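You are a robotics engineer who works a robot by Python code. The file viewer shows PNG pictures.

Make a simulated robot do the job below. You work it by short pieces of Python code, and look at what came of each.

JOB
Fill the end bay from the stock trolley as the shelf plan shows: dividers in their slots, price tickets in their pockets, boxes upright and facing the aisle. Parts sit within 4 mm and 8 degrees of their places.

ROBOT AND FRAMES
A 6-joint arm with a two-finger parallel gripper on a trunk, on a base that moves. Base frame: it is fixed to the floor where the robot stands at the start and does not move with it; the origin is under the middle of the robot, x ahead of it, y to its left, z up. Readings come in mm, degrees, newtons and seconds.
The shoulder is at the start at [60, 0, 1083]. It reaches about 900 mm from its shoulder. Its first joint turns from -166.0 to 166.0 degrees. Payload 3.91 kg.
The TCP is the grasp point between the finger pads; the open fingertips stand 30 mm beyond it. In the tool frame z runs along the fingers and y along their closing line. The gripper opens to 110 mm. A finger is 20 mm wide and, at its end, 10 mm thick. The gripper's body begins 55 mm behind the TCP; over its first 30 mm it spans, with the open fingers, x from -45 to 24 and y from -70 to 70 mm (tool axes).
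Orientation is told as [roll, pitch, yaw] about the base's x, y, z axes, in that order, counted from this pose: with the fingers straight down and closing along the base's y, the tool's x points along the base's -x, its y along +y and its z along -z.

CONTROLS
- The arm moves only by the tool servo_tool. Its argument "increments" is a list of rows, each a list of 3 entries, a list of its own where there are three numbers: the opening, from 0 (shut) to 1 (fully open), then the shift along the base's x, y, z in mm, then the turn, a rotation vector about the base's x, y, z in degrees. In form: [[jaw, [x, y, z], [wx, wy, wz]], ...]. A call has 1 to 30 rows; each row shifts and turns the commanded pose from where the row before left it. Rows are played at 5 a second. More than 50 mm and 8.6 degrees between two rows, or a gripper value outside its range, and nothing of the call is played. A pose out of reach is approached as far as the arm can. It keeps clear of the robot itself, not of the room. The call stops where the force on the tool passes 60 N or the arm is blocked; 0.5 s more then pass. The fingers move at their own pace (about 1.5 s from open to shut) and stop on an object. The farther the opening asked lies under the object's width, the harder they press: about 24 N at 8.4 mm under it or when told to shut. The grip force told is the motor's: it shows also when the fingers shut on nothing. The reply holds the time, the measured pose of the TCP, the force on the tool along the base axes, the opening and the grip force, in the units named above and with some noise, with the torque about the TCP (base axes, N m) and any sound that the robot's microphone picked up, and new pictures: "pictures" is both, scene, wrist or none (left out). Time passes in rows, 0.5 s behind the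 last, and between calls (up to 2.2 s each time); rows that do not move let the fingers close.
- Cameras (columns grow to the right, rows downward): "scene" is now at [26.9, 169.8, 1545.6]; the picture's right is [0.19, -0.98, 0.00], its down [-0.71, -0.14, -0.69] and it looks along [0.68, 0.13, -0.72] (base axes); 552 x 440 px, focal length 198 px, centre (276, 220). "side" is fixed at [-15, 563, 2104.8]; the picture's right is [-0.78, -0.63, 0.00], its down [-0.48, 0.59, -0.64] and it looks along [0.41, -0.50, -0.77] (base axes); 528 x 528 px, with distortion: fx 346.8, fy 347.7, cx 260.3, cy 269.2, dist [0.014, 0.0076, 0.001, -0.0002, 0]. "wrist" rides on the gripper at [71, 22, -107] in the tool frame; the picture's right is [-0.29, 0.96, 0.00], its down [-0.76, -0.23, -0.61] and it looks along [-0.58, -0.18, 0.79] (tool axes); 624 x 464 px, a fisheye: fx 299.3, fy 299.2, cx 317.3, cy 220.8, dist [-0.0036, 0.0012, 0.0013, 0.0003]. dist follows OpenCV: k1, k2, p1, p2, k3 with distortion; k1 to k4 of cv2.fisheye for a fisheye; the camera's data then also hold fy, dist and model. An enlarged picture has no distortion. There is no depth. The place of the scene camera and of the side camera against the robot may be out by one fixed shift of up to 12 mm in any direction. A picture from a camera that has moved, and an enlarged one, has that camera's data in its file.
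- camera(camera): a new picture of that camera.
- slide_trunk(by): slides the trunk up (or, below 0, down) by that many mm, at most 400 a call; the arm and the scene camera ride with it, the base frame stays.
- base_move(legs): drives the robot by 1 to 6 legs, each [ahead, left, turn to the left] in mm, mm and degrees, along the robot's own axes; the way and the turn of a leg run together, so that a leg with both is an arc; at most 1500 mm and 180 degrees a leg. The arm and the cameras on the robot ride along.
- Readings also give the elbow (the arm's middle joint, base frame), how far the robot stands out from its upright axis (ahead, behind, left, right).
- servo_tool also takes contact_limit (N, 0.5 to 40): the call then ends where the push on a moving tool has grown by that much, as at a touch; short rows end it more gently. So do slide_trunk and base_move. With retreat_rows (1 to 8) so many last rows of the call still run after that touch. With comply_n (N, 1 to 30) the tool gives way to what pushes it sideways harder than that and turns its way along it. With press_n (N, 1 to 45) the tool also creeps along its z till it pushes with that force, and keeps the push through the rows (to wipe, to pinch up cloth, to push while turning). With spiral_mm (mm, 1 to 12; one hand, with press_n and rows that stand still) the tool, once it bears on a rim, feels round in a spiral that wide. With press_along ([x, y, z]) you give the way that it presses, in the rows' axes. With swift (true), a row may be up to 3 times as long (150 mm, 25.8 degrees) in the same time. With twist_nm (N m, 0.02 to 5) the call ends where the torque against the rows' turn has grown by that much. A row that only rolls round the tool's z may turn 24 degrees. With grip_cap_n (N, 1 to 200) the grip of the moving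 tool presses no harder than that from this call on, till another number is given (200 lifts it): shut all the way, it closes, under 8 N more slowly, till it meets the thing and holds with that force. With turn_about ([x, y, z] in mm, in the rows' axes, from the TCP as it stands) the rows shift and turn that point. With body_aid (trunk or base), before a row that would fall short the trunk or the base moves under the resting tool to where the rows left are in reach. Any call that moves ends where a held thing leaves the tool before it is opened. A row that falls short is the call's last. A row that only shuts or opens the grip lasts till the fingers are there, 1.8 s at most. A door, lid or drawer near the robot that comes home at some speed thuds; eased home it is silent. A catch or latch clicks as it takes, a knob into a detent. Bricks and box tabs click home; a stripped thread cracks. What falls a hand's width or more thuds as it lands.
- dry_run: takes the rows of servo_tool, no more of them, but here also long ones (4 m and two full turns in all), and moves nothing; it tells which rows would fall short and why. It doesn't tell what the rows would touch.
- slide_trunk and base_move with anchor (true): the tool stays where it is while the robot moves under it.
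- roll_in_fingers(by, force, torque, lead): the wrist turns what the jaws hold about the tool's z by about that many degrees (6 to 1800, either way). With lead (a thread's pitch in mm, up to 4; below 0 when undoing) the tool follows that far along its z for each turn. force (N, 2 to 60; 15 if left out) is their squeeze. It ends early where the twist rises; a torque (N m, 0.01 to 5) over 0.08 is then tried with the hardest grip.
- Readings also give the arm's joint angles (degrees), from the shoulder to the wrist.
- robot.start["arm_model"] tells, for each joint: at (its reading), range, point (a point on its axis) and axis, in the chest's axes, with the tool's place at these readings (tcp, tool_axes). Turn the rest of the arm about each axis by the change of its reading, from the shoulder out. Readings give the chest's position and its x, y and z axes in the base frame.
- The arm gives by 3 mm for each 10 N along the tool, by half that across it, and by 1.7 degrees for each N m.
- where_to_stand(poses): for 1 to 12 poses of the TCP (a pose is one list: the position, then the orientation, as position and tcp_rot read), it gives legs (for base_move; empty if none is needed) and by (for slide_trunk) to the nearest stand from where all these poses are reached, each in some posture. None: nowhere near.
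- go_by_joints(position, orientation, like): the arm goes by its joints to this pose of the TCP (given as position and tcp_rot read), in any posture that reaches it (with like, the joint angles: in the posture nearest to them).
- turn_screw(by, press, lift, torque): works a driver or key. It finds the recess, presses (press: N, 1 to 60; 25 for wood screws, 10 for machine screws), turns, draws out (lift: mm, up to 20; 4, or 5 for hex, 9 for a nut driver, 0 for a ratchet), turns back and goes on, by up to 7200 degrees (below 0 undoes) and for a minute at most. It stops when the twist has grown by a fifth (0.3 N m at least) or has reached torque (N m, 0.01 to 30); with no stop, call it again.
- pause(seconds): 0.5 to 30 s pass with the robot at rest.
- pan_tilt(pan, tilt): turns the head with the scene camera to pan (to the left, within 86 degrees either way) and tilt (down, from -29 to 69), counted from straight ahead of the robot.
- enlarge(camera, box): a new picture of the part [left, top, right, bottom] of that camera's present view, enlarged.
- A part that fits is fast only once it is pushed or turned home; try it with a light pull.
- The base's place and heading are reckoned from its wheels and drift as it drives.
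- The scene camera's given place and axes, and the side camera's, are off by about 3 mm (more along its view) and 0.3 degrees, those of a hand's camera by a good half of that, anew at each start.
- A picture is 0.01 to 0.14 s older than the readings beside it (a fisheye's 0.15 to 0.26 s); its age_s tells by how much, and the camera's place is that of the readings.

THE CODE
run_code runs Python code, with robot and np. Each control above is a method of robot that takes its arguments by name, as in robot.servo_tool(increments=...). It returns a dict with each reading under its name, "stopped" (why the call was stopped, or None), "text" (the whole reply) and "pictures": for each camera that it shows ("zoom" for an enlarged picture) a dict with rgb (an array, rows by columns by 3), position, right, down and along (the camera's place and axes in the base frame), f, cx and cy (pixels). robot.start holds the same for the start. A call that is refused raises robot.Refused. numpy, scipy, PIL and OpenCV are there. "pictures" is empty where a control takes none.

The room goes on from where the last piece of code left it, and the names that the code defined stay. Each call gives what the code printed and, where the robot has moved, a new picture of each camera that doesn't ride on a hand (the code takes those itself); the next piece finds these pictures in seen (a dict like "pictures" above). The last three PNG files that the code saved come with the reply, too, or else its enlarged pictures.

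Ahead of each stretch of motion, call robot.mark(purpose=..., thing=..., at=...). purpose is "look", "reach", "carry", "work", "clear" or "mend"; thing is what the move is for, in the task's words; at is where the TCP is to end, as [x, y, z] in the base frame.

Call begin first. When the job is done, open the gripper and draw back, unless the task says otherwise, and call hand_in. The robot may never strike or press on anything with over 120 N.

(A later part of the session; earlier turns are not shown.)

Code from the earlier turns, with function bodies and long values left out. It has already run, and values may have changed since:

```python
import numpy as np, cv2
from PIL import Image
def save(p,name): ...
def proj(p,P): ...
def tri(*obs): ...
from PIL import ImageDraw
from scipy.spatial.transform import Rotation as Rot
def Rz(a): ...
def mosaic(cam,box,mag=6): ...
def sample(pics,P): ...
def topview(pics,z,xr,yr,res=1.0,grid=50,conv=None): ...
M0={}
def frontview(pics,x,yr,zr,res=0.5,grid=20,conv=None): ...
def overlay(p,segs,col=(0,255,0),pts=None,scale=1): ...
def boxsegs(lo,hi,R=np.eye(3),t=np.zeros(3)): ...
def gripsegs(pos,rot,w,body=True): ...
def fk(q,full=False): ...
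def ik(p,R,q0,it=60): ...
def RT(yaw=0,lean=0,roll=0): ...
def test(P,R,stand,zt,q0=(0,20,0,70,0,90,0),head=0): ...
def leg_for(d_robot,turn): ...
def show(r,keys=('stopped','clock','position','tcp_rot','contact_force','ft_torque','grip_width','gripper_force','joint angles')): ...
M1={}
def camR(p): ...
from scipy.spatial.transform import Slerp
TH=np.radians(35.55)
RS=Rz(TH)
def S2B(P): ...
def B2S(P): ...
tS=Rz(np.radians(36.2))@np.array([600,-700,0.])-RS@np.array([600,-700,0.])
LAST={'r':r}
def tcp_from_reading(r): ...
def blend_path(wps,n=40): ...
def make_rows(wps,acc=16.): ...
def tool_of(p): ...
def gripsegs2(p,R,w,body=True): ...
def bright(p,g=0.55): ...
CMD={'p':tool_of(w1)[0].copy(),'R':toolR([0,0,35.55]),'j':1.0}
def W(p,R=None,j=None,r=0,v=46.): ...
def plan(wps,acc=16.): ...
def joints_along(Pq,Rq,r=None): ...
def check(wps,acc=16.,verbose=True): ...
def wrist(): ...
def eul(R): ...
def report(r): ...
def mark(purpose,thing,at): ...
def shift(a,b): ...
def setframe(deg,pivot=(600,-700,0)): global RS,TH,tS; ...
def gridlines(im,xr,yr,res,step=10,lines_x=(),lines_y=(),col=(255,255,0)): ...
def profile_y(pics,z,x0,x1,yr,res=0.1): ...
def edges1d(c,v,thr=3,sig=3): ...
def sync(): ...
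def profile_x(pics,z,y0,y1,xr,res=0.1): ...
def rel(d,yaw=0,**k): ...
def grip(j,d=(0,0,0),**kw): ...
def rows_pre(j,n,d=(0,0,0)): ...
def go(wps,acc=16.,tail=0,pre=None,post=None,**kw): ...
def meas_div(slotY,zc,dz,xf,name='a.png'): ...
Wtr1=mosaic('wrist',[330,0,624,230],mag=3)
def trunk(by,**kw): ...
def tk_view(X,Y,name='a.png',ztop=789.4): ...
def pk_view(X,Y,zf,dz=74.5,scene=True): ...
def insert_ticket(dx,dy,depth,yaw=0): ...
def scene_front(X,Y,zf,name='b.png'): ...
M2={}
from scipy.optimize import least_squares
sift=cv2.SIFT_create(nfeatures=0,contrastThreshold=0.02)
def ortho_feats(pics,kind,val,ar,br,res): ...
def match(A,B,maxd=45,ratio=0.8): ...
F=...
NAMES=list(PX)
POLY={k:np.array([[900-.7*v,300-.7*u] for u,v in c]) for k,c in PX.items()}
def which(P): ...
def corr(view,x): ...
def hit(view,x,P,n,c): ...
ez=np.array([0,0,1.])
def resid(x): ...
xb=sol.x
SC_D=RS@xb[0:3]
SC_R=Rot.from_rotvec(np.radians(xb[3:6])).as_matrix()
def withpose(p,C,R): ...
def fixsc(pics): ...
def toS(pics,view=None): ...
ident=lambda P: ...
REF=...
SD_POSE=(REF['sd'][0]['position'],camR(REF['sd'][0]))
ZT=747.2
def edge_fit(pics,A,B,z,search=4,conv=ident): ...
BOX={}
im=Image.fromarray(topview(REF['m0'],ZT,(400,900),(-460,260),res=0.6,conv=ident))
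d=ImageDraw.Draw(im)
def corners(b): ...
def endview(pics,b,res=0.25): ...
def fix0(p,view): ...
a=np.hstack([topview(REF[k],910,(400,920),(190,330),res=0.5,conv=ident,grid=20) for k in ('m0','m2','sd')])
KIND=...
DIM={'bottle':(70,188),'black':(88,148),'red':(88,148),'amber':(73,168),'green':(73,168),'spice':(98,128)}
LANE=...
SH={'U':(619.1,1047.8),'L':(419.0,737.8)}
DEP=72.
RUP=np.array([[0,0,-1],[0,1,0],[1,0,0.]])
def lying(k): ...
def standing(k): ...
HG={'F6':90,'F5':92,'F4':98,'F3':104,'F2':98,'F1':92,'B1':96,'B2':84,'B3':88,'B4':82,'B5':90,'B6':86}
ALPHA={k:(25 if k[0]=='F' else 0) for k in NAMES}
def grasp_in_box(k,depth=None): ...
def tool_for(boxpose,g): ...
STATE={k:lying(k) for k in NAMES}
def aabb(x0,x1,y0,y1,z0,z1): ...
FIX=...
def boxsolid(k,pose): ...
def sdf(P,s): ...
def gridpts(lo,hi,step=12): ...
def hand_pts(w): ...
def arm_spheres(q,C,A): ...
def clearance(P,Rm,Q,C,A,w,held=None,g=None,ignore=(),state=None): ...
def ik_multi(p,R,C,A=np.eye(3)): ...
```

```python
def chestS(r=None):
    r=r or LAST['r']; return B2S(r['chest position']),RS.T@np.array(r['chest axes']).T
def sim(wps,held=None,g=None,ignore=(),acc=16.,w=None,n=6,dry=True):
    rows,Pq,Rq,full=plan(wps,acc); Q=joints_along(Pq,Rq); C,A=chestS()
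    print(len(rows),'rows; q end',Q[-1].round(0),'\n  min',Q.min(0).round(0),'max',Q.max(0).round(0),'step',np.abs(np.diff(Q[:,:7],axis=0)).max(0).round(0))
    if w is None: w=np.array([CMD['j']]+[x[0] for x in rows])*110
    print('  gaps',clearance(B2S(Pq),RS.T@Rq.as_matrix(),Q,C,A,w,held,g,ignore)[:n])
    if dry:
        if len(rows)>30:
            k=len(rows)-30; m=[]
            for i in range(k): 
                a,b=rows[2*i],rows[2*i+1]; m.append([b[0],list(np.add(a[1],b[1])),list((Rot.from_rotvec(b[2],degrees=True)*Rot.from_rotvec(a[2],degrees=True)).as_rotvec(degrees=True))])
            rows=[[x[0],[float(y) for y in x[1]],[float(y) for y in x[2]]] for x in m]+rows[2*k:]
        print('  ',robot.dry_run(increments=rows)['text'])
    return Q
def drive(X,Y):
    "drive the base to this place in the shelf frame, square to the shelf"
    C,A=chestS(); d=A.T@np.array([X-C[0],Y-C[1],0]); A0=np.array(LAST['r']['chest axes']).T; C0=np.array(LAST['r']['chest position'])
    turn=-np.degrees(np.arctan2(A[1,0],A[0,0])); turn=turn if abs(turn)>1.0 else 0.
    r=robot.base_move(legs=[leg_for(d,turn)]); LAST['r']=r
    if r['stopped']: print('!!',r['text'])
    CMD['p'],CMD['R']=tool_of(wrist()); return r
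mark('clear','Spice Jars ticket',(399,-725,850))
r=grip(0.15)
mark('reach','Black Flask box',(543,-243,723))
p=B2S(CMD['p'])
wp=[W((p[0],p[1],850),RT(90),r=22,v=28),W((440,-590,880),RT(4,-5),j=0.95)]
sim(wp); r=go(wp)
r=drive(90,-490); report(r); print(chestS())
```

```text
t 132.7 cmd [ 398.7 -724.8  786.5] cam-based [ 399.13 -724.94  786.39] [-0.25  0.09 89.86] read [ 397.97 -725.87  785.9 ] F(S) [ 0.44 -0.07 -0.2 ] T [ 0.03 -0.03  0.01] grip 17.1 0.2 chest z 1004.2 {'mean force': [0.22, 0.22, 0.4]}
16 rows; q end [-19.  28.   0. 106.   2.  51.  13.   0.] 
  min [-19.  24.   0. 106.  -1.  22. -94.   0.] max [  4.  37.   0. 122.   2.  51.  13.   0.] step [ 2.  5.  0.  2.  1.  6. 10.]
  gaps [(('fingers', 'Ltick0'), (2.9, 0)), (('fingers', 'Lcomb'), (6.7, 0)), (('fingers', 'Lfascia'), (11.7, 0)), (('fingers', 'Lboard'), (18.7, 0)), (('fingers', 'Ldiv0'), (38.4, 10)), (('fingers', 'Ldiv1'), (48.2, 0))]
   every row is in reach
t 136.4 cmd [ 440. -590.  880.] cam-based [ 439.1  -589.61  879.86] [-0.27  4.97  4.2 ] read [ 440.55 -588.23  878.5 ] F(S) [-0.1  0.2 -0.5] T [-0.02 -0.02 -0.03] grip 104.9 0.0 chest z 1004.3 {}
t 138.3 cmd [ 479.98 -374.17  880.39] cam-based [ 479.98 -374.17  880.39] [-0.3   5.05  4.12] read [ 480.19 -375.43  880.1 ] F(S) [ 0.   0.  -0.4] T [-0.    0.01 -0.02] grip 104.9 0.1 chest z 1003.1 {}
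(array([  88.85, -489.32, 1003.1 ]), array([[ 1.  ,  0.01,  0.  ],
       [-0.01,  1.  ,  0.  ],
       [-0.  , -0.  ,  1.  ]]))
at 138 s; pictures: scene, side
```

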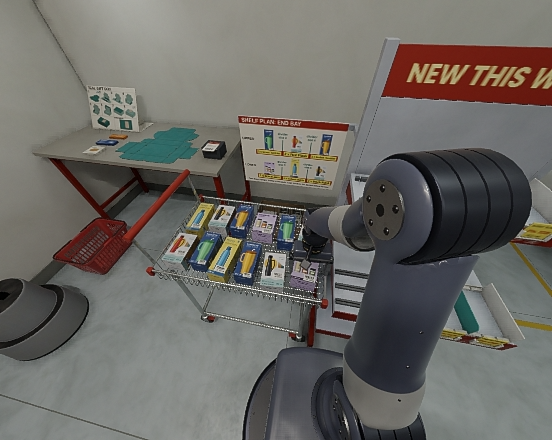

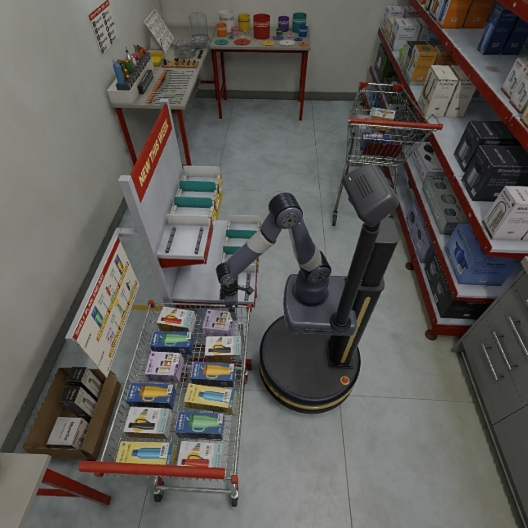

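```python
def feats(picsS,kind,val,ar,br,res):
    im=(topview(picsS,val,ar,br,res=res,grid=0,conv=ident) if kind=='top' else frontview(picsS,val,ar,br,res=res,grid=0,conv=ident))
    g=cv2.cvtColor(im,cv2.COLOR_RGB2GRAY); m=cv2.erode((im.max(2)>0).astype(np.uint8),np.ones((15,15)))
    g=cv2.createCLAHE(2.0,(8,8)).apply(g); k,d=sift.detectAndCompute(g,m); uv=np.array([x.pt for x in k]).reshape(-1,2)
    if d is None: d=np.zeros((0,128),np.float32)
    if kind=='top': P=np.c_[ar[1]-uv[:,1]*res,br[1]-uv[:,0]*res,np.full(len(uv),val)]
    else: P=np.c_[np.full(len(uv),val),ar[1]-uv[:,0]*res,br[1]-uv[:,1]*res]
    return dict(P=P,d=d,im=im,C=np.array(picsS[0]['position']))
def subset(A,k): return dict(A,P=A['P'][k],d=A['d'][k])
def inbox(P,k,m=3):
    b=BOX[k]; q=(P[:,:2]-b['c'])@Rz(np.radians(b['yaw']))[:2,:2]; return (np.abs(q[:,0])<b['H']/2-m)&(np.abs(q[:,1])<b['W']/2-m)
PL={'sign':('front',908.2,(-450,-10),(885,1190),0.7),'tr':('top',ZT,(440,880),(-440,235),0.6),'head':('front',790.,(-1060,-470),(1420,1620),0.9)}
RF={'sign':feats(REF['sign'],*PL['sign']),'tr':feats(REF['m2'],*PL['tr']),'head':feats(REF['head'],*PL['head'])}
def grab(cam,PS,mag=6,pad=3):
    "mosaic covering these shelf-frame points; corrected and in shelf axes"
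    p=robot.camera(camera=cam)['pictures'][cam]
    if cam=='scene': p=fixsc([p])[0]
    if cam=='side': uv=proj(withpose(p,*SD_POSE),PS)
    else: uv=proj(p,S2B(PS))
    h,w=p['rgb'].shape[:2]
    b=[max(uv[:,0].min()-pad,0),max(uv[:,1].min()-pad,0),min(uv[:,0].max()+pad,w),min(uv[:,1].max()+pad,h)]
    if b[2]-b[0]<4 or b[3]-b[1]<4: return []
    m=mosaic(cam,b,mag)
    if cam=='side': return [withpose(x,*SD_POSE) for x in m]
    return toS(fixsc(m) if cam=='scene' else m)
def planepts(pl):
    kind,val,ar,br,_=pl
    return np.array([[a,b,val] if kind=='top' else [val,a,b] for a in np.linspace(*ar,3) for b in np.linspace(*br,3)])
INTROLLEY=set(NAMES)
def pairs(picsS,name):
    A=RF[name]
    if name=='tr':
        if not INTROLLEY: return np.zeros((0,3)),np.zeros((0,3))
        A=subset(A,np.any([inbox(A['P'],k) for k in INTROLLEY],0))
    B=feats(picsS,*PL[name])
    if len(B['P'])<5: return np.zeros((0,3)),np.zeros((0,3))
    m=match(A,B,maxd=50); return A['P'][m[:,0]],B['P'][m[:,1]]
def solve_pose(data,C,free=(0,1,5),x0=None):
    def f(v):
        x=np.zeros(6); x[list(free)]=v; Rr=Rot.from_rotvec(np.radians(x[3:])).as_matrix(); out=[]
        for name,(A,B) in data.items():
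            if len(A)==0: continue
            ax=2 if PL[name][0]=='top' else 0; D=(B-C)@Rr.T; O=C+x[:3]; H=O+D*((PL[name][1]-O[ax])/D[:,ax])[:,None]
            out.append((np.delete(H-A,ax,1)*min(1,np.sqrt(150/len(A)))).ravel())
        return np.concatenate(out)
    s=least_squares(f,np.zeros(len(free)),loss='soft_l1',f_scale=2); s=least_squares(f,s.x,loss='cauchy',f_scale=.4)
    x=np.zeros(6); x[list(free)]=s.x; return x,np.median(np.abs(f(s.x)))
def localize(names=('sign','tr','head'),apply=True):
    global TH,RS,tS
    pics={n:grab('scene',planepts(PL[n]),mag=(4 if n=='head' else 6)) for n in names}; pics={n:p for n,p in pics.items() if p}
    data={n:pairs(p,n) for n,p in pics.items()}; C=list(pics.values())[0][0]['position']
    x,e=solve_pose(data,C); x6,e6=solve_pose(data,C,free=range(6))
    print('matches',{n:len(d[0]) for n,d in data.items()},'planar',x,round(e,2),'6dof',x6,round(e6,2))
    if apply:
        Cb=S2B(C); TH-=np.radians(x[5]); RS=Rz(TH); tS=Cb-RS@(C+x[:3]); tS[2]=0
        print('base now at',chestS()[0],'heading',np.degrees(np.arctan2(*chestS()[1][[1,0],0])))
    return pics,data
pics,data=localize(('sign','tr'))
hp=grab('scene',planepts(PL['head']),mag=4); A,B=pairs(hp,'head'); print(len(A))
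C1=hp[0]['position']; C0=REF['head'][0]['position']
def onx(C,P,x): D=P-C; return C+D*((x-C[0])/D[:,0])[:,None]
for x in (780,785,790,795,800): print(x,np.median(onx(C1,B,x)-onx(C0,A,x),0))
wp_=grab('wrist',planepts(PL['tr']),mag=3); dw={'tr':pairs(wp_,'tr')}; print(len(dw['tr'][0]),solve_pose(dw,wp_[0]['position'],free=(0,1,2,5)),solve_pose(dw,wp_[0]['position'],free=range(6)))
save(RF['head']['im'],'a.png'); save(topview(wp_,ZT,(440,880),(-460,235),res=0.7,conv=ident),'b.png')
```

```text
matches {'sign': 775, 'tr': 1244} planar [-0.58  1.42  0.    0.    0.    0.18] 0.05 6dof [-0.93  1.56  0.12 -0.01 -0.01  0.18] 0.05
base now at [  88.8  -488.02 1003.1 ] heading -0.2634913189277126
0
numpy/_core/fromnumeric.py:3860: RuntimeWarning: Mean of empty slice.
  return _methods._mean(a, axis=axis, dtype=dtype,
numpy/_core/_methods.py:136: RuntimeWarning: invalid value encountered in divide
  ret = um.true_divide(
780 [nan nan nan]
785 [nan nan nan]
790 [nan nan nan]
795 [nan nan nan]
800 [nan nan nan]
405 (array([ 0.76, -2.17,  1.66,  0.  ,  0.  , -0.13]), np.float64(0.181670810957129)) (array([ 1.04, -2.83,  0.13,  0.19, -0.05, -0.09]), np.float64(0.11585536140223218))
at 138 s; pictures: a.png, b.png
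```

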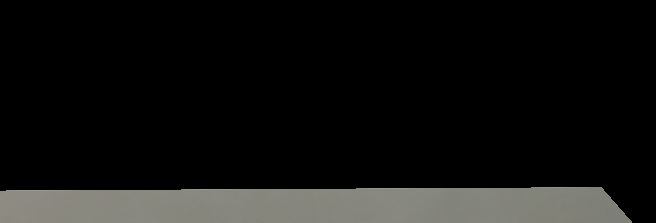

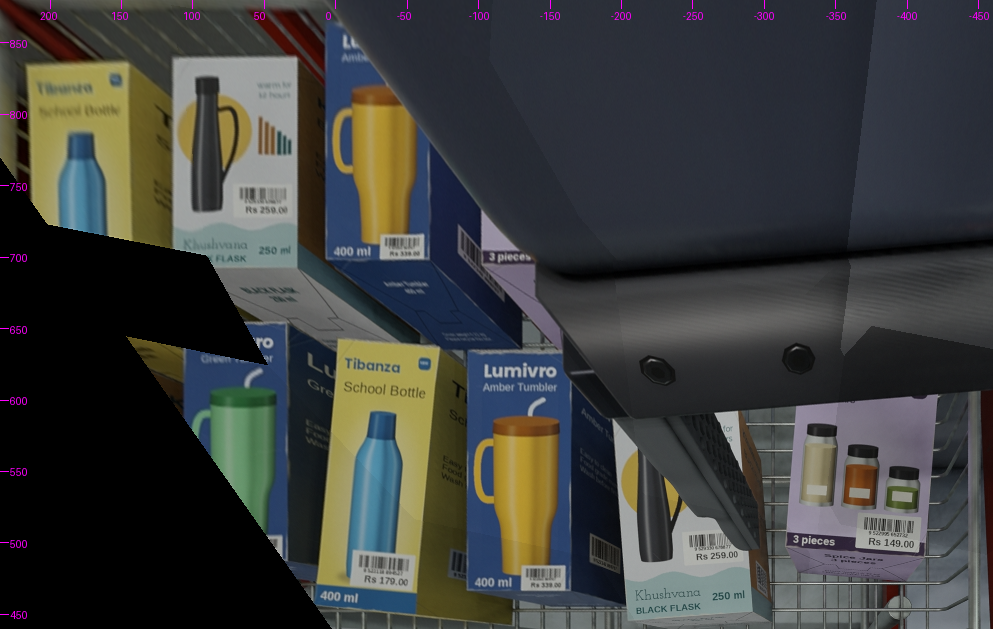

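```python
PL['head']=('front',790.,(-1060,-470),(1260,1420),0.9); RF['head']=feats(REF['head'],*PL['head']); save(RF['head']['im'],'b.png')
hp=grab('scene',planepts(PL['head']),mag=4); A,B=pairs(hp,'head'); C1=hp[0]['position']; print(len(A))
if len(A)>10:
    for x in (780,785,790,795,800): print(x,np.median(onx(C1,B,x)-onx(C0,A,x),0))
def jaw(mm): return min(1.,mm/110.)
def pick_wps(k,open_mm=None,off=0.,via=()):
    g=grasp_in_box(k); p,R=tool_for(lying(k),g); p=p+lying(k)[1][:,1]*off
    j=jaw(open_mm or DIM[KIND[k]][0]+16)
    return list(via)+[W(p+[8*(ALPHA[k]>10),0,80],R,j=j,r=16),W(p,R,v=24)],g
def inhand(k,g):
    "pose of the held box in the tool, from the wrist camera"
    pt,Rt=tool_of(wrist()); pt=B2S(pt); Rt=RS.T@Rt; Rb=Rt@g[1].T; pb=pt-Rb@g[0]; Wd_,H=DIM[KIND[k]]
    pts=np.array([[a,b,0] for a in(-H/2,0,H/2) for b in(-Wd_/2,0,Wd_/2)])@Rb.T+pb
    pics=grab('wrist',pts,mag=3); pose,n,e=fit_box(k,[pics],(pb,Rb))
    g2=(pose[1].T@(pt-pose[0]),pose[1].T@Rt)
    print('in hand: matches',n,'err',e,'grasp point in box',g2[0],'(planned',g[0],') turn',Rot.from_matrix(g2[1]@grasp_in_box(k)[1].T).as_rotvec(degrees=True))
    return g2,pose
def face_feats(pics,pose,k,res=0.4,blur=0):
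    Wd_,H=DIM[KIND[k]]; us=np.arange(H/2+6,-H/2-6,-res); vs=np.arange(Wd_/2+6,-Wd_/2-6,-res); U,V=np.meshgrid(us,vs,indexing='ij')
    im=sample(pics,np.stack([U,V,0*U],-1)@pose[1].T+pose[0]); g=cv2.cvtColor(im,cv2.COLOR_RGB2GRAY)
    m=cv2.erode((im.max(2)>0).astype(np.uint8),np.ones((9,9)))*((np.abs(U)<H/2-2)&(np.abs(V)<Wd_/2-2))
    if blur: g=cv2.GaussianBlur(g,(0,0),blur/res)
    kk,d=sift.detectAndCompute(cv2.createCLAHE(2.0,(3,3)).apply(g),m.astype(np.uint8)); uv=np.array([x.pt for x in kk]).reshape(-1,2)
    return dict(P=np.c_[us[0]-uv[:,1]*res,vs[0]-uv[:,0]*res,np.zeros(len(uv))],d=d,im=im)
TEMPL={}
def templ(k):
    if k not in TEMPL: TEMPL[k]=[face_feats(REF[v],lying(k),k) for v in ('m0','m2')]
    return TEMPL[k]
def fit_box(k,views,pose,prior=(5,3),iters=2):
    for it in range(iters):
        obs=[];ims=[]
        for pics in views:
            if not pics: continue
            C=np.array(pics[0]['position']); near=np.linalg.norm(C-pose[0])<350
            B=face_feats(pics,pose,k,blur=0.45 if near else 0); ims.append(B['im'])
            if B['d'] is None or len(B['P'])<3: continue
            AA=[];BB=[]
            for A in templ(k):
                m=match(A,B,maxd=12 if it==0 else 4); AA.append(A['P'][m[:,0]]); BB.append(B['P'][m[:,1]])
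            AA=np.vstack(AA); BB=np.vstack(BB)@pose[1].T+pose[0]
            if len(AA)>=4: obs.append((C,AA,BB))
        def mk(x): return pose[0]+x[:3],Rot.from_rotvec(np.radians(x[3:])).as_matrix()@pose[1]
        def f(x):
            p,R=mk(x); out=[x[:3]/prior[0]*.3,x[3:]/prior[1]*.3]
            for C,A,B in obs:
                D=B-C; Hh=C+D*(((p-C)@R[:,2])/(D@R[:,2]))[:,None]; out.append(((Hh-p)@R-A)[:,:2].ravel())
            return np.concatenate(out)
        s=least_squares(f,np.zeros(6),loss='soft_l1',f_scale=1); s=least_squares(f,s.x,loss='cauchy',f_scale=.4); e=np.median(np.abs(f(s.x))); pose=mk(s.x)
    save(np.hstack([templ(k)[0]['im']]+ims),'face.png')
    return pose,[len(o[1]) for o in obs],round(float(e),2)
k='F5'; wp,g=pick_wps(k); sim(wp)
mark('reach','Black Flask box',wp[-1]['p'])
r=go(wp)
r=grip(0)
g,pose=inhand(k,g); save(wrist(),'w.png')
```

```text
77
780 [0.   8.   0.04]
785 [0.   6.36 0.  ]
790 [ 0.    4.71 -0.05]
795 [ 0.    3.07 -0.1 ]
800 [ 0.    1.41 -0.15]
10 rows; q end [-28.  68.   0.  67.  10.  68.  18.   0.] 
  min [-28.  28.   0.  67.   1.  51.  14.   0.] max [-19.  68.   0. 105.  10.  75.  19.   0.] step [ 2.  8.  0. 10.  2.  7.  1.]
  gaps [(('fingers', 'F5'), (7.6, 7)), (('fingers', 'F6'), (8.3, 10)), (('fingers', 'F4'), (8.6, 10)), (('body', 'F5'), (15.7, 10)), (('body', 'F4'), (27.7, 10)), (('body', 'F6'), (36.6, 10))]
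   every row is in reach
t 141.4 cmd [ 542.76 -242.94  723.2 ] cam-based [ 543.8  -244.19  722.65] [-0.08 24.99  3.99] read [ 544.23 -244.11  722.4 ] F(S) [0.76 0.2  0.2 ] T [0.02 0.02 0.01] grip 103.7 0.1 chest z 1003.1 {}
t 142.6 cmd [ 542.76 -242.94  723.2 ] cam-based [ 544.21 -245.39  722.27] [-0.2  25.05  4.01] read [ 544.31 -245.03  722.2 ] F(S) [ 0.16 -0.98  0.4 ] T [ 0.03  0.1  -0.02] grip 88.0 24.1 chest z 1003.1 {'mean force': [0.2, -0.16, -0.04]}
in hand: matches [97] err 0.26 grasp point in box [ 21.48  -0.12 -23.05] (planned [ 18.   0. -24.] ) turn [-0.05 -0.06 -0.32]
at 143 s; pictures: scene, side, b.png, face.png, w.png
```

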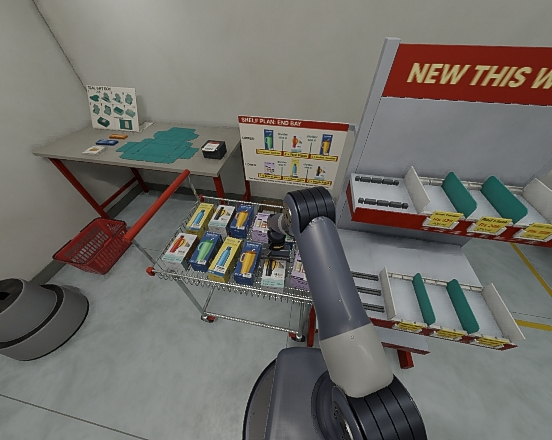

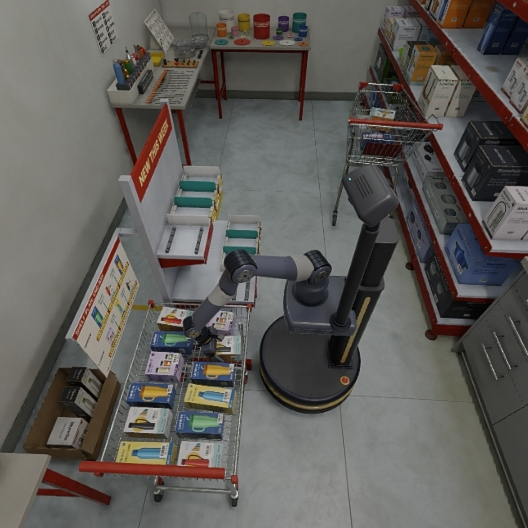

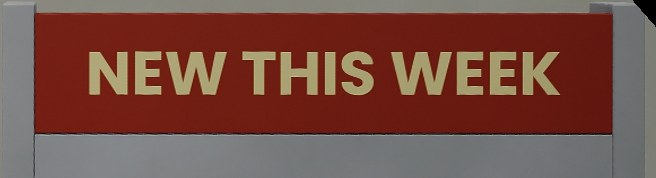

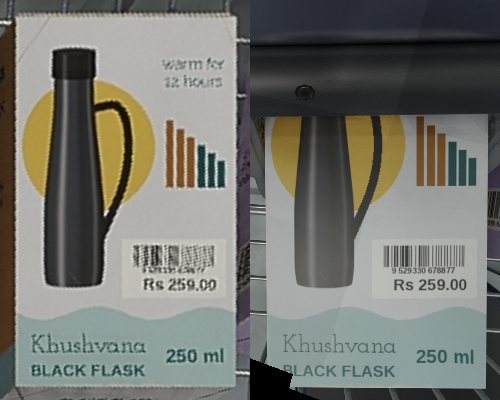

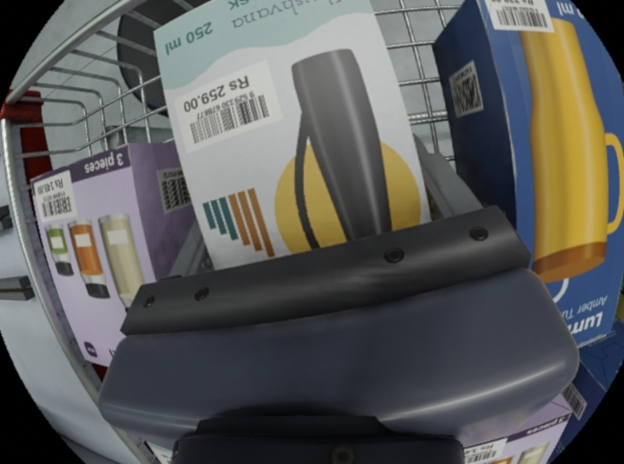

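```python
PL['head']=('front',804.3,(-1060,-470),(1260,1420),0.9); RF['head']=feats(REF['head'],*PL['head'])
INTROLLEY.discard('F5')
def hover_pose(k,g,up=18,back=0):
    p,R=tool_for(standing(k),g); return p+[-back,0,up],R
p0=B2S(CMD['p']); R0=RS.T@CMD['R']; ph,Rh=hover_pose(k,g)
wp=[W(p0+[0,0,105],R0,r=30,v=36),W((435,-480,915),RT(0,5),r=70),W((425,ph[1]+30,925),Rh,r=60),W((ph[0]-4,ph[1],ph[2]+62),Rh,r=30),W(ph,Rh,v=24)]
Q=sim(wp,held=k,g=g,w=88,n=8); print(Q[::2,:7].round(0))
```

```text
25 rows; q end [  68.   61.    0.   76.   87.   58. -131.    0.] 
  min [ -28.    8.    0.   67.   -0.   27. -131.    0.] max [ 76.  68.   0. 127.  87.  76.  19.   0.] step [12.  8.  0. 10. 18.  7. 26.]
  gaps [(('box', 'Lbcomb'), (9.0, 25)), (('box', 'Ldiv0'), (12.1, 14)), (('box', 'Ldiv2'), (13.5, 25)), (('box', 'rimF'), (14.1, 3)), (('box', 'Ldiv3'), (16.0, 23)), (('fingers', 'F6'), (16.2, 0)), (('fingers', 'F4'), (16.6, 0)), (('box', 'Llip'), (16.7, 25))]
   every row is in reach
[[ -28.   68.    0.   67.   10.   68.   18.]
 [ -28.   64.    0.   68.   10.   71.   18.]
 [ -28.   55.    0.   72.   10.   76.   19.]
 [ -23.   40.    0.   92.    5.   62.   17.]
 [ -15.   25.    0.  109.    1.   51.   12.]
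 [  -1.   12.    0.  121.   -0.   41.    0.]
 [  22.    8.    0.  127.   14.   30.  -33.]
 [  45.   13.    0.  125.   48.   29.  -85.]
 [  62.   23.    0.  117.   68.   40. -117.]
 [  73.   35.    0.  104.   75.   53. -129.]
 [  75.   48.    0.   88.   81.   63. -129.]
 [  69.   55.    0.   78.   83.   59. -126.]
 [  69.   60.    0.   76.   86.   58. -130.]]
at 143 s; pictures: scene, side
```

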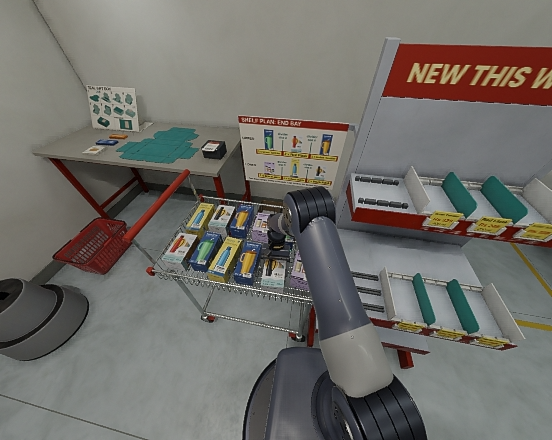

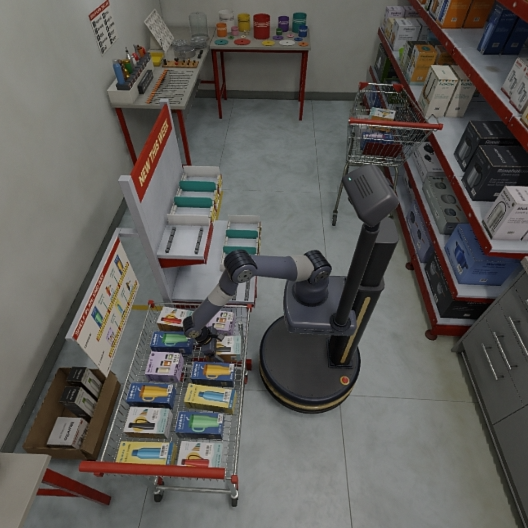

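```python
def make_rows(wps,acc=16.):
    U,P,Rr=blend_path(wps); K=len(wps)
    ds=np.maximum(np.linalg.norm(np.diff(P,axis=0),axis=1),5.7*np.degrees((Rr[1:]*Rr[:-1].inv()).magnitude()))+1e-6
    if ds.sum()>150:
        ii=np.unique(np.r_[np.arange(0,len(U),6),len(U)-1]); Q=joints_along(P[ii],Rr[ii])[:,:7]
        Qf=np.array([np.interp(np.arange(len(U)),ii,Q[:,j]) for j in range(7)]).T
        ds=np.maximum(ds,(np.abs(np.diff(Qf,axis=0))*46/np.array([11,11,11,13,17,17,19.])).max(1))
    seg=np.minimum(np.ceil(U-1e-9).astype(int),K-1); seg[0]=1
    v=np.array([wps[s].get('v',46.) for s in seg],float); v[0]=v[-1]=0.
    for i in range(1,len(v)): v[i]=min(v[i],np.sqrt(v[i-1]**2+2*acc*ds[i-1]))
    for i in range(len(v)-2,-1,-1): v[i]=min(v[i],np.sqrt(v[i+1]**2+2*acc*ds[i]))
    t=np.r_[0,np.cumsum(2*ds/(v[1:]+v[:-1]))]; N=max(int(np.ceil(t[-1])),1)
    tt=np.linspace(0,t[-1],N+1); idx=np.interp(tt,t,np.arange(len(t)))
    Pq=np.array([np.interp(idx,np.arange(len(t)),P[:,k]) for k in range(3)]).T
    Rq=Slerp(np.arange(len(t)),Rr)(np.clip(idx,0,len(t)-1)); Uq=np.interp(idx,np.arange(len(t)),U)
    rows=[]
    for i in range(N):
        s=min(max(int(np.ceil(Uq[i+1]-1e-6)),1),K-1)
        rows.append([float(wps[s]['j']),[float(x) for x in Pq[i+1]-Pq[i]],[float(x) for x in (Rq[i+1]*Rq[i].inv()).as_rotvec(degrees=True)]])
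    return rows,Pq,Rq
def boxsegs_S(k,pose): Wd_,H=DIM[KIND[k]]; return boxsegs([-H/2,-Wd_/2,-DEP],[H/2,Wd_/2,0],pose[1],pose[0])
def held_pose(g):
    pt,Rt=tool_of(wrist()); pt=B2S(pt); Rt=RS.T@Rt; Rb=Rt@g[1].T; return pt-Rb@g[0],Rb
def zoom_at(cam,PS,pad=6):
    p=robot.camera(camera=cam)['pictures'][cam]
    p=withpose(p,*SD_POSE) if cam=='side' else toS(fixsc([p]) if cam=='scene' else [p])[0]
    uv=proj(p,PS); h,w=p['rgb'].shape[:2]
    b=[int(max(uv[:,0].min()-pad,0)),int(max(uv[:,1].min()-pad,0)),int(min(uv[:,0].max()+pad,w)),int(min(uv[:,1].max()+pad,h))]
    q=robot.enlarge(camera=cam,box=b)['pictures']['zoom']
    return withpose(q,*SD_POSE) if cam=='side' else toS(fixsc([q]) if cam=='scene' else [q])[0]
def lane_segs(k):
    s,y=LANE[KIND[k]]; xc,zf=SH[s]; S=[]
    for yy in (y+60,y-60): S.append(([xc+8,yy,zf+58],[xc+150,yy,zf+58]))
    S+=[([xc,y-60,zf+12.2],[xc,y+60,zf+12.2]),([xc+157.1,y-60,zf+12.2],[xc+157.1,y+60,zf+12.2]),([xc+157.1,y-60,zf],[xc+157.1,y+60,zf])]
    return [(np.array(a),np.array(b)) for a,b in S]
def draw(p,sets,scale=2,gamma=.8):
    im=Image.fromarray((255*(p['rgb']/255.)**gamma).astype(np.uint8)).resize((p['rgb'].shape[1]*scale,p['rgb'].shape[0]*scale),Image.BICUBIC); d=ImageDraw.Draw(im)
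    for segs,col in sets:
        for a,b in segs:
            n=max(int(np.linalg.norm(np.array(a)-b)/3),2); q=(proj(p,np.linspace(a,b,2*n))+.5)*scale-.5
            for i in range(0,len(q)-1,2): d.line([tuple(q[i]),tuple(q[i+1])],fill=col)
    return np.array(im)
def look_place(k,pose):
    bs=boxsegs_S(k,pose); ls=lane_segs(k); PS=np.array([x for s in bs+ls for x in s]); sets=[(bs,(255,0,255)),(ls,(255,255,0))]
    save(draw(zoom_at('scene',PS),sets),'a.png'); save(draw(zoom_at('side',PS),sets),'b.png'); save(draw(toS([wrist()])[0],sets),'c.png')
def err(k,pose):
    t=standing(k); return pose[0]-t[0],Rot.from_matrix(pose[1]@t[1].T).as_rotvec(degrees=True)
wp=[W(p0+[0,0,110],R0,r=30,v=36),W((470,-480,925),RT(0,5),r=70),W((450,ph[1]+30,940),Rh,r=60),W((ph[0]-4,ph[1],ph[2]+62),Rh,r=30),W(ph,Rh,v=24)]
Q=sim(wp,held=k,g=g,w=88,n=8)
mark('carry','Black Flask box to the rear of the lower right lane',ph-[0,0,18])
r=go(wp,tail=2)
g,pose=inhand(k,g); print(err(k,pose)); look_place(k,pose)
```

```text
26 rows; q end [  68.   61.    0.   76.   87.   58. -131.    0.] 
  min [ -28.   10.    0.   67.   -0.   29. -131.    0.] max [ 73.  68.   0. 121.  87.  77.  19.   0.] step [10.  7.  0.  9. 13.  7. 19.]
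  gaps [(('box', 'Lbcomb'), (9.0, 26)), (('box', 'Ldiv2'), (13.5, 26)), (('box', 'rimF'), (14.1, 3)), (('box', 'Ldiv3'), (16.0, 24)), (('fingers', 'F6'), (16.2, 0)), (('fingers', 'F4'), (16.6, 0)), (('box', 'Llip'), (16.7, 26)), (('box', 'Lboard'), (18.0, 26))]
   every row is in reach
t 149.1 cmd [ 520.35 -964.62  851.28] cam-based [ 519.45 -966.47  850.01] [  0.81 -65.14  -0.96] read [ 521.94 -965.16  851.2 ] F(S) [-0.31 -0.27 -1.7 ] T [ 0.02  0.03 -0.03] grip 88.0 23.7 chest z 1003.9 {'mean force': [0.04, -0.25, -1.64]}
in hand: matches [93] err 0.17 grasp point in box [ 21.83   0.25 -21.88] (planned [ 21.48  -0.12 -23.05] ) turn [-1.2  -1.1   0.39]
(array([-0.08, -2.32, 16.74]), array([0.73, 0.95, 0.97]))
at 149 s; pictures: scene, side, a.png, b.png, c.png
```

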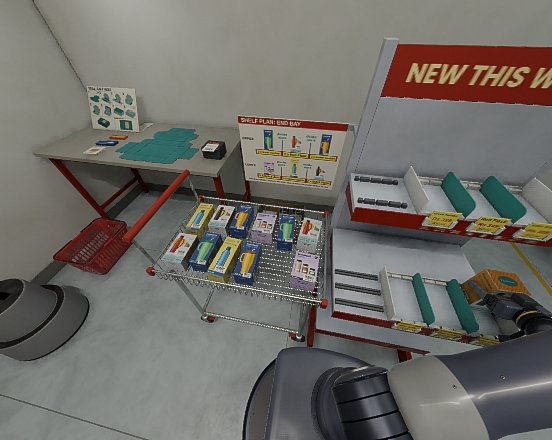

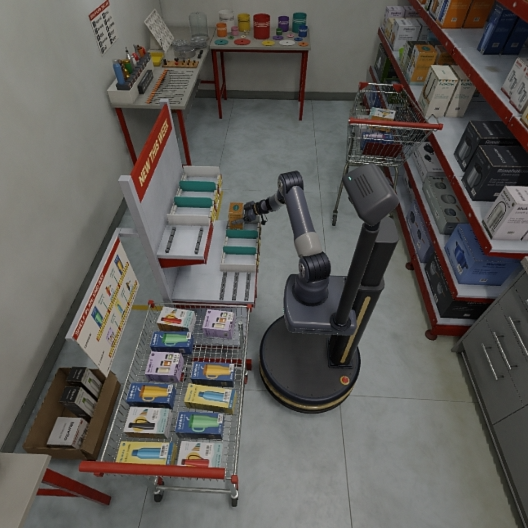

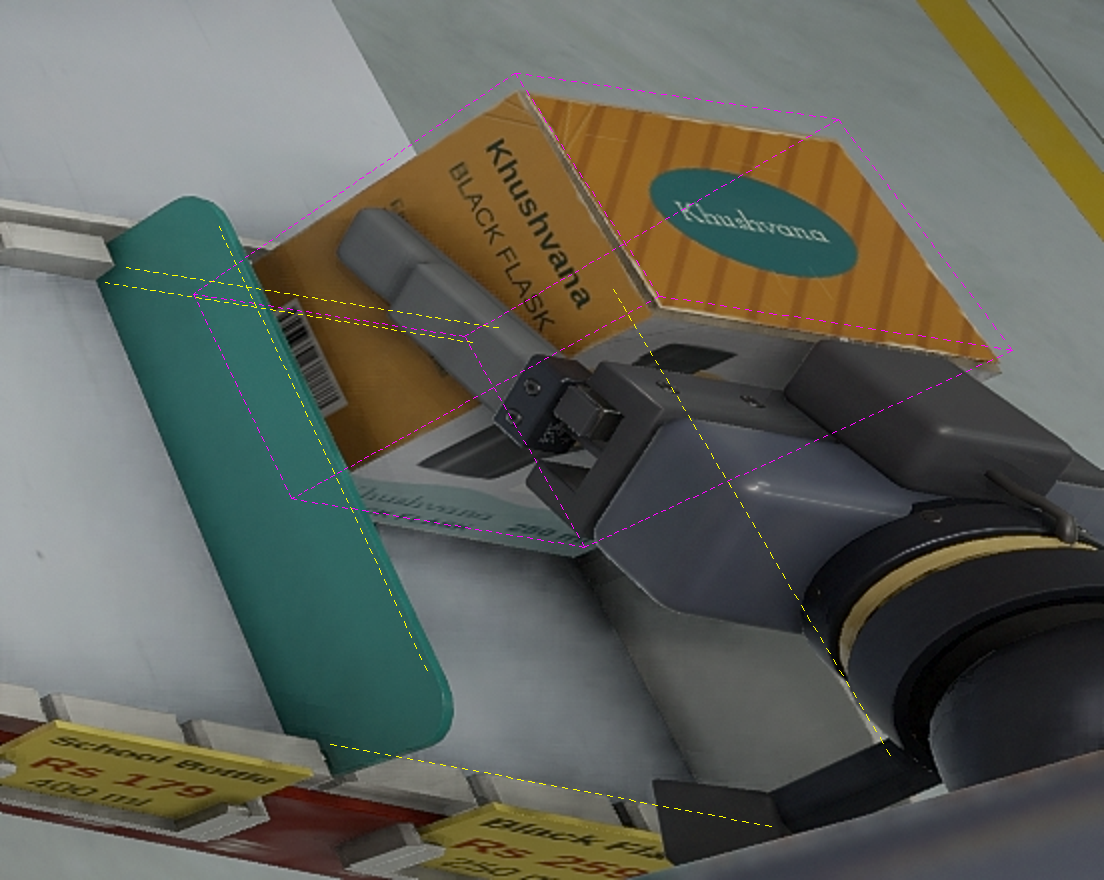

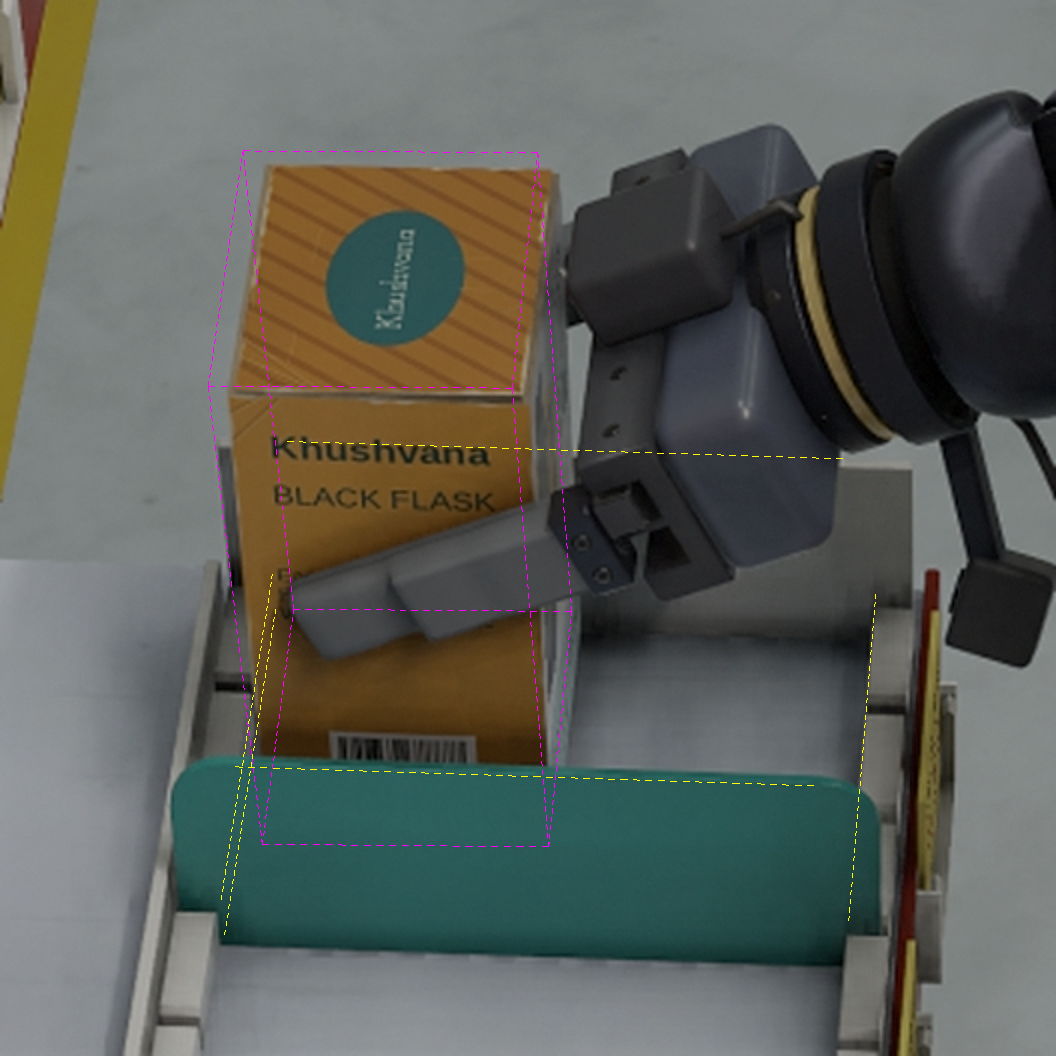

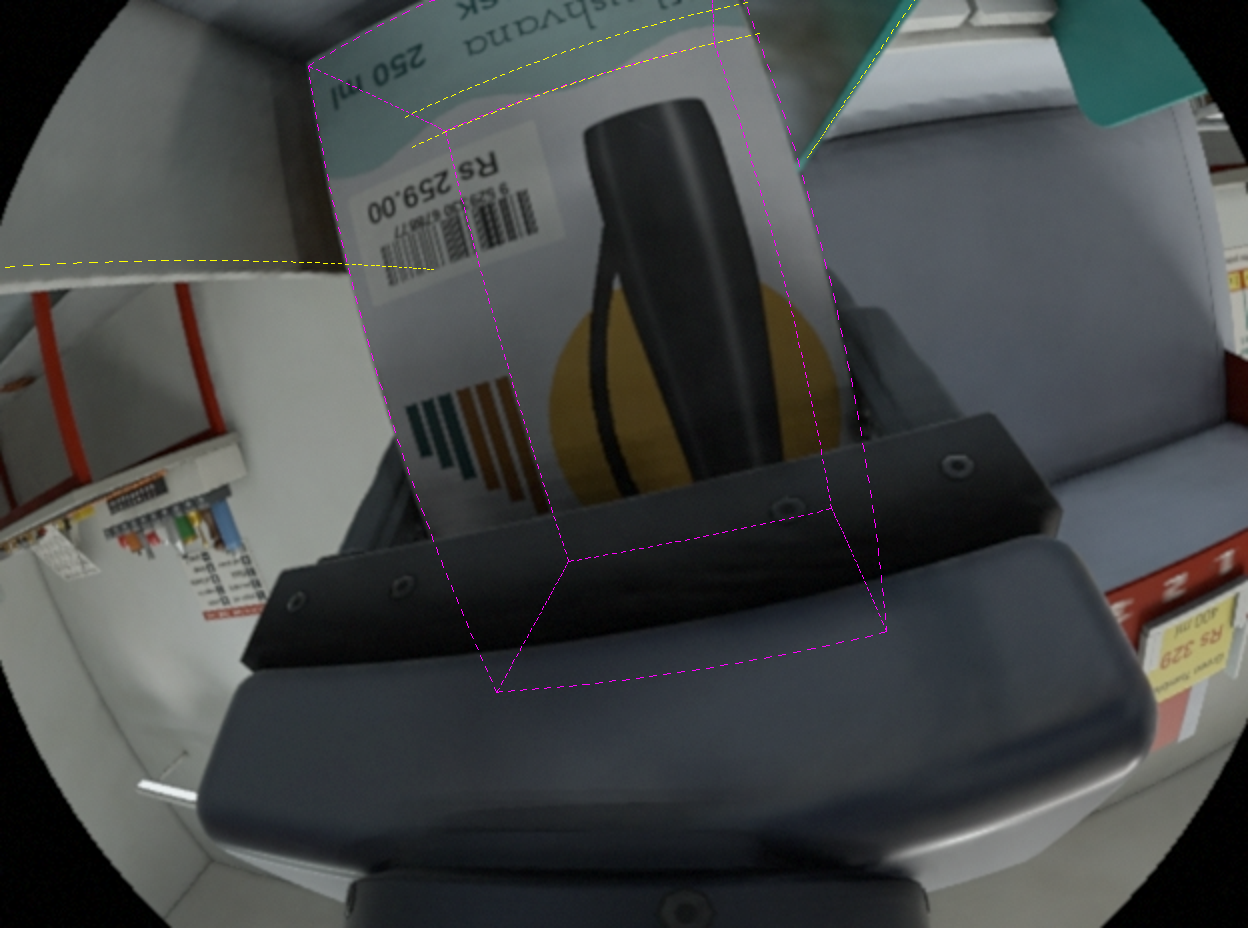

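```python
def profS(pics,z,xr,yr,axis,res=0.1):
    im=topview(pics,z,xr,yr,res=res,grid=0,conv=ident).astype(float).mean(2)
    return (np.arange(xr[1],xr[0],-res)[:im.shape[0]],im.mean(1)) if axis==0 else (np.arange(yr[1],yr[0],-res)[:im.shape[1]],im.mean(0))
sdb=[withpose(x,*SD_POSE) for x in M0['sd_bay']]
for zc,xf in ((1060,608.9),(750,408.8)):
    for y in (-765,-885,-965):
        print(zc,y,edges1d(*profS(sdb,zc,(xf-10,xf+18),(y-8,y+8),0),thr=7,sig=5),edges1d(*profS(sdb,zc,(xf+158,xf+186),(y-8,y+8),0),thr=5,sig=5))
    print(edges1d(*profS(sdb,zc,(xf+3,xf+7),(-1000,-720),1),thr=8,sig=5))
save(np.vstack([topview(sdb,1060,(595,800),(-1040,-720),res=0.4,conv=ident,grid=20),topview(sdb,750,(395,600),(-1040,-720),res=0.4,conv=ident,grid=20)]),'a.png')
```

```text
1060 -765 [(622.33, -10), (618.8, 36), (608.75, -45), (605.57, -31), (603.78, 8)] [(793.06, 7), (791.49, -25), (788.9, -15), (787.06, 42), (776.87, -15), (773.22, -11), (771.17, 9)]
1060 -885 [(621.65, -9), (618.76, 31), (608.72, -38), (605.3, -32)] [(793.01, 5), (791.35, -17), (786.88, 28), (776.81, -11), (773.26, -12), (771.25, 9)]
1060 -965 [(622.02, -10), (618.73, 33), (608.67, -55), (605.38, -22)] [(793.04, 7), (791.32, -16), (788.86, -13), (786.87, 30), (776.79, -13), (773.67, -12), (771.32, 7)]
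[(-740.28, -57), (-743.27, 41), (-747.38, 13), (-780.27, -54), (-783.26, 41), (-787.28, 9), (-820.38, -59), (-823.12, 41), (-827.42, 10), (-860.27, -57), (-863.15, 38), (-900.28, -49), (-902.93, 38), (-940.32, -48), (-943.1, 36), (-947.38, 9), (-980.03, -52), (-982.97, 37)]
750 -765 [(423.2, -19), (419.36, 40), (409.05, -64), (403.1, 20), (401.52, -10), (399.88, 29)] [(594.07, 37), (590.49, -43), (587.33, 36), (577.41, -21)]
750 -885 [(423.31, -12), (419.32, 39), (408.92, -61), (403.35, 11), (399.88, 13)] [(594.08, 37), (590.47, -47), (587.36, 45), (577.32, -19), (574.09, 7)]
750 -965 [(422.99, -15), (419.35, 43), (408.92, -69), (406.26, 12), (401.8, -15), (399.53, 20)] [(594.09, 38), (590.55, -52), (587.39, 48), (577.31, -28)]
[(-739.95, -57), (-743.49, 42), (-777.44, 9), (-779.56, -58), (-783.36, 38), (-786.89, 9), (-817.37, 12), (-819.55, -56), (-823.42, 36), (-827.04, 9), (-856.99, 9), (-859.53, -53), (-863.09, 36), (-899.48, -60), (-903.1, 35), (-939.73, -54), (-943.13, 33), (-946.77, 9), (-977.1, 8), (-979.88, -55), (-983.02, 41)]
at 149 s; pictures: a.png
```

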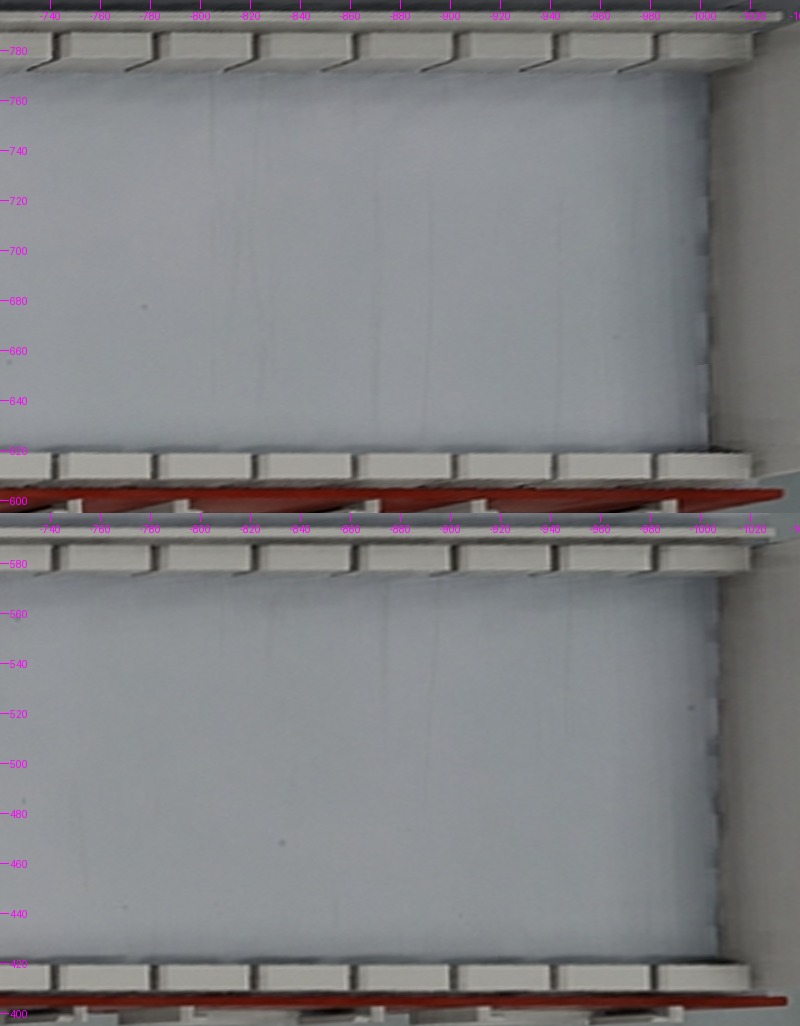

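```python
from scipy.optimize import minimize
from scipy.ndimage import map_coordinates, gaussian_filter
def ray_hits(C,P,s):
    o=(C-s[0])@s[1]; d=(P-C)@s[1]
    with np.errstate(divide='ignore',invalid='ignore'):
        t1=(-s[2]-o)/d; t2=(s[2]-o)/d
    tn=np.minimum(t1,t2).max(1); tf=np.maximum(t1,t2).min(1); return (tn<tf)&(tf>0)&(tn<0.999)
def robot_occluders():
    pt,Rt=tool_of(wrist()); pt=B2S(pt); Rt=RS.T@Rt; w=LAST['r']['grip_width']; S=[]
    for lo,hi in (([-13,w/2-1,-68],[13,w/2+18,33]),([-13,-w/2-18,-68],[13,-w/2+1,33]),([-27,-54,-108],[27,54,-52]),([-48,-19,-115],[-24,19,-58]),([35,0,-150],[103,43,-97])):
        lo,hi=np.array(lo,float),np.array(hi,float); S.append((pt+Rt@((lo+hi)/2),Rt,(hi-lo)/2))
    C,A=chestS(); c,rr=arm_spheres(np.array(LAST['r']['joint angles']),C,A); return S,(c,rr+4)
def visible(C,P,k,occ):
    ok=np.ones(len(P),bool)
    for s in occ[0]+[v for n,v in FIX.items() if n[0] in 'UL']+[boxsolid(n,v) for n,v in STATE.items() if n!=k]: ok&=~ray_hits(C,P,s)
    D=P-C; L=np.linalg.norm(D,axis=1); D=D/L[:,None]
    for c,rr in zip(*occ[1]):
        t=np.clip(D@(c-C),0,L); ok&=np.linalg.norm(C+D*t[:,None]-c,axis=1)>rr
    return ok
def edge_pose(k,pose,cams=('side','scene'),free=range(6),prior=(4,1.0),show=True):
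    Wd_,H=DIM[KIND[k]]; h=np.array([H,Wd_,DEP])/2; cen=pose[0]-pose[1][:,2]*DEP/2; occ=robot_occluders(); V=[]
    corners_=np.array([x for s in boxsegs_S(k,pose) for x in s])
    for cam in cams:
        p=zoom_at(cam,corners_,pad=5); C=np.array(p['position']); cl=(C-cen)@pose[1]; pts=[];dirs=[]
        for ax in range(3):
            a,b=[i for i in range(3) if i!=ax]
            for sa in(-1,1):
                for sb in(-1,1):
                    if sa*cl[a]>h[a] or sb*cl[b]>h[b]:
                        for t in np.arange(-h[ax]+4,h[ax]-3,2.):
                            q=np.zeros(3); q[ax]=t; q[a]=sa*h[a]; q[b]=sb*h[b]; pts.append(q); dirs.append(np.eye(3)[ax])
        pts=np.array(pts); dirs=np.array(dirs); P=pts@pose[1].T+cen; uv=proj(p,P); hh,ww=p['rgb'].shape[:2]
        ok=visible(C,P+(C-P)/np.linalg.norm(C-P,axis=1)[:,None]*2,k,occ)&(uv[:,0]>3)&(uv[:,1]>3)&(uv[:,0]<ww-4)&(uv[:,1]<hh-4)
        if ok.sum()<10: continue
        t=proj(p,P+dirs@pose[1].T)-uv; t/=np.linalg.norm(t,axis=1)[:,None]
        V.append(dict(p=p,pts=pts[ok],n=np.c_[-t[ok,1],t[ok,0]],ppm=p['f']/((cen-C)@np.array(p['along']))))
    free=list(free); x=np.zeros(6)
    def mk(x): R=Rot.from_rotvec(np.radians(x[3:])).as_matrix()@pose[1]; return cen+x[:3],R
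    for sig in (2.2,1.2,0.7):
        for v in V:
            im=np.sqrt(v['p']['rgb']/255.); s=sig*v['ppm']
            v['g']=[(gaussian_filter(im[...,c],s,order=(0,1))*s,gaussian_filter(im[...,c],s,order=(1,0))*s) for c in range(3)]
        def cost(z):
            x=np.zeros(6); x[free]=z; c,R=mk(x); tot=0
            for v in V:
                uv=proj(v['p'],v['pts']@R.T+c); co=[uv[:,1],uv[:,0]]
                g2=sum((map_coordinates(gx,co,order=1)*v['n'][:,0]+map_coordinates(gy,co,order=1)*v['n'][:,1])**2 for gx,gy in v['g'])
                g=np.sqrt(g2); tot+=(g/(g+0.05)).sum()
            return -tot+1.0*((x[:3]/prior[0])**2).sum()+2.0*((x[3:]/prior[1])**2).sum()
        s=minimize(cost,x[free],method='Powell',options=dict(xtol=.03,ftol=1e-4),bounds=[(-9,9) if i<3 else (-4,4) for i in free]) if False else minimize(cost,x[free],method='Nelder-Mead',options=dict(xatol=.03,fatol=.01,initial_simplex=np.vstack([x[free],x[free]+np.diag([sig if i<3 else sig*.4 for i in free])]),maxfev=900))
        x[free]=s.x
    c,R=mk(x); out=(c+R[:,2]*DEP/2,R)
    if show:
        ims=[draw(v['p'],[(boxsegs_S(k,out),(255,0,255))],scale=2) for v in V]; hm=max(i.shape[0] for i in ims)
        im=np.hstack([np.pad(i,((0,hm-i.shape[0]),(0,0),(0,0))) for i in ims]); save(cv2.resize(im,None,fx=.7,fy=.7,interpolation=cv2.INTER_AREA),'fit.png')
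    print('edge fit: points',[len(v['pts']) for v in V],'shift',x)
    return out
def base_err(k,pose):
    "error of the middle of the box's underside, and its turn"
    H=DIM[KIND[k]][1]; t=standing(k); f=lambda q:q[0]+q[1]@np.array([-H/2,0,-DEP/2])
    return f(pose)-f(t),Rot.from_matrix(pose[1]@t[1].T).as_rotvec(degrees=True)
g=(np.array([21.5,0,-23.05]),grasp_in_box(k)[1]); pose=held_pose(g); print('arm-based',base_err(k,pose))
pe=edge_pose(k,pose); print('edges',base_err(k,pe))
```

```text
arm-based (array([-0.66, -1.45, 16.75]), array([ 0.34, -0.14, -0.23]))
edge fit: points [321, 259] shift [-2.12 -0.17 -5.08  1.75 -0.05  0.49]
edges (array([-2.72,  0.64, 11.71]), array([ 2.09, -0.19,  0.27]))
at 149 s; pictures: fit.png
```

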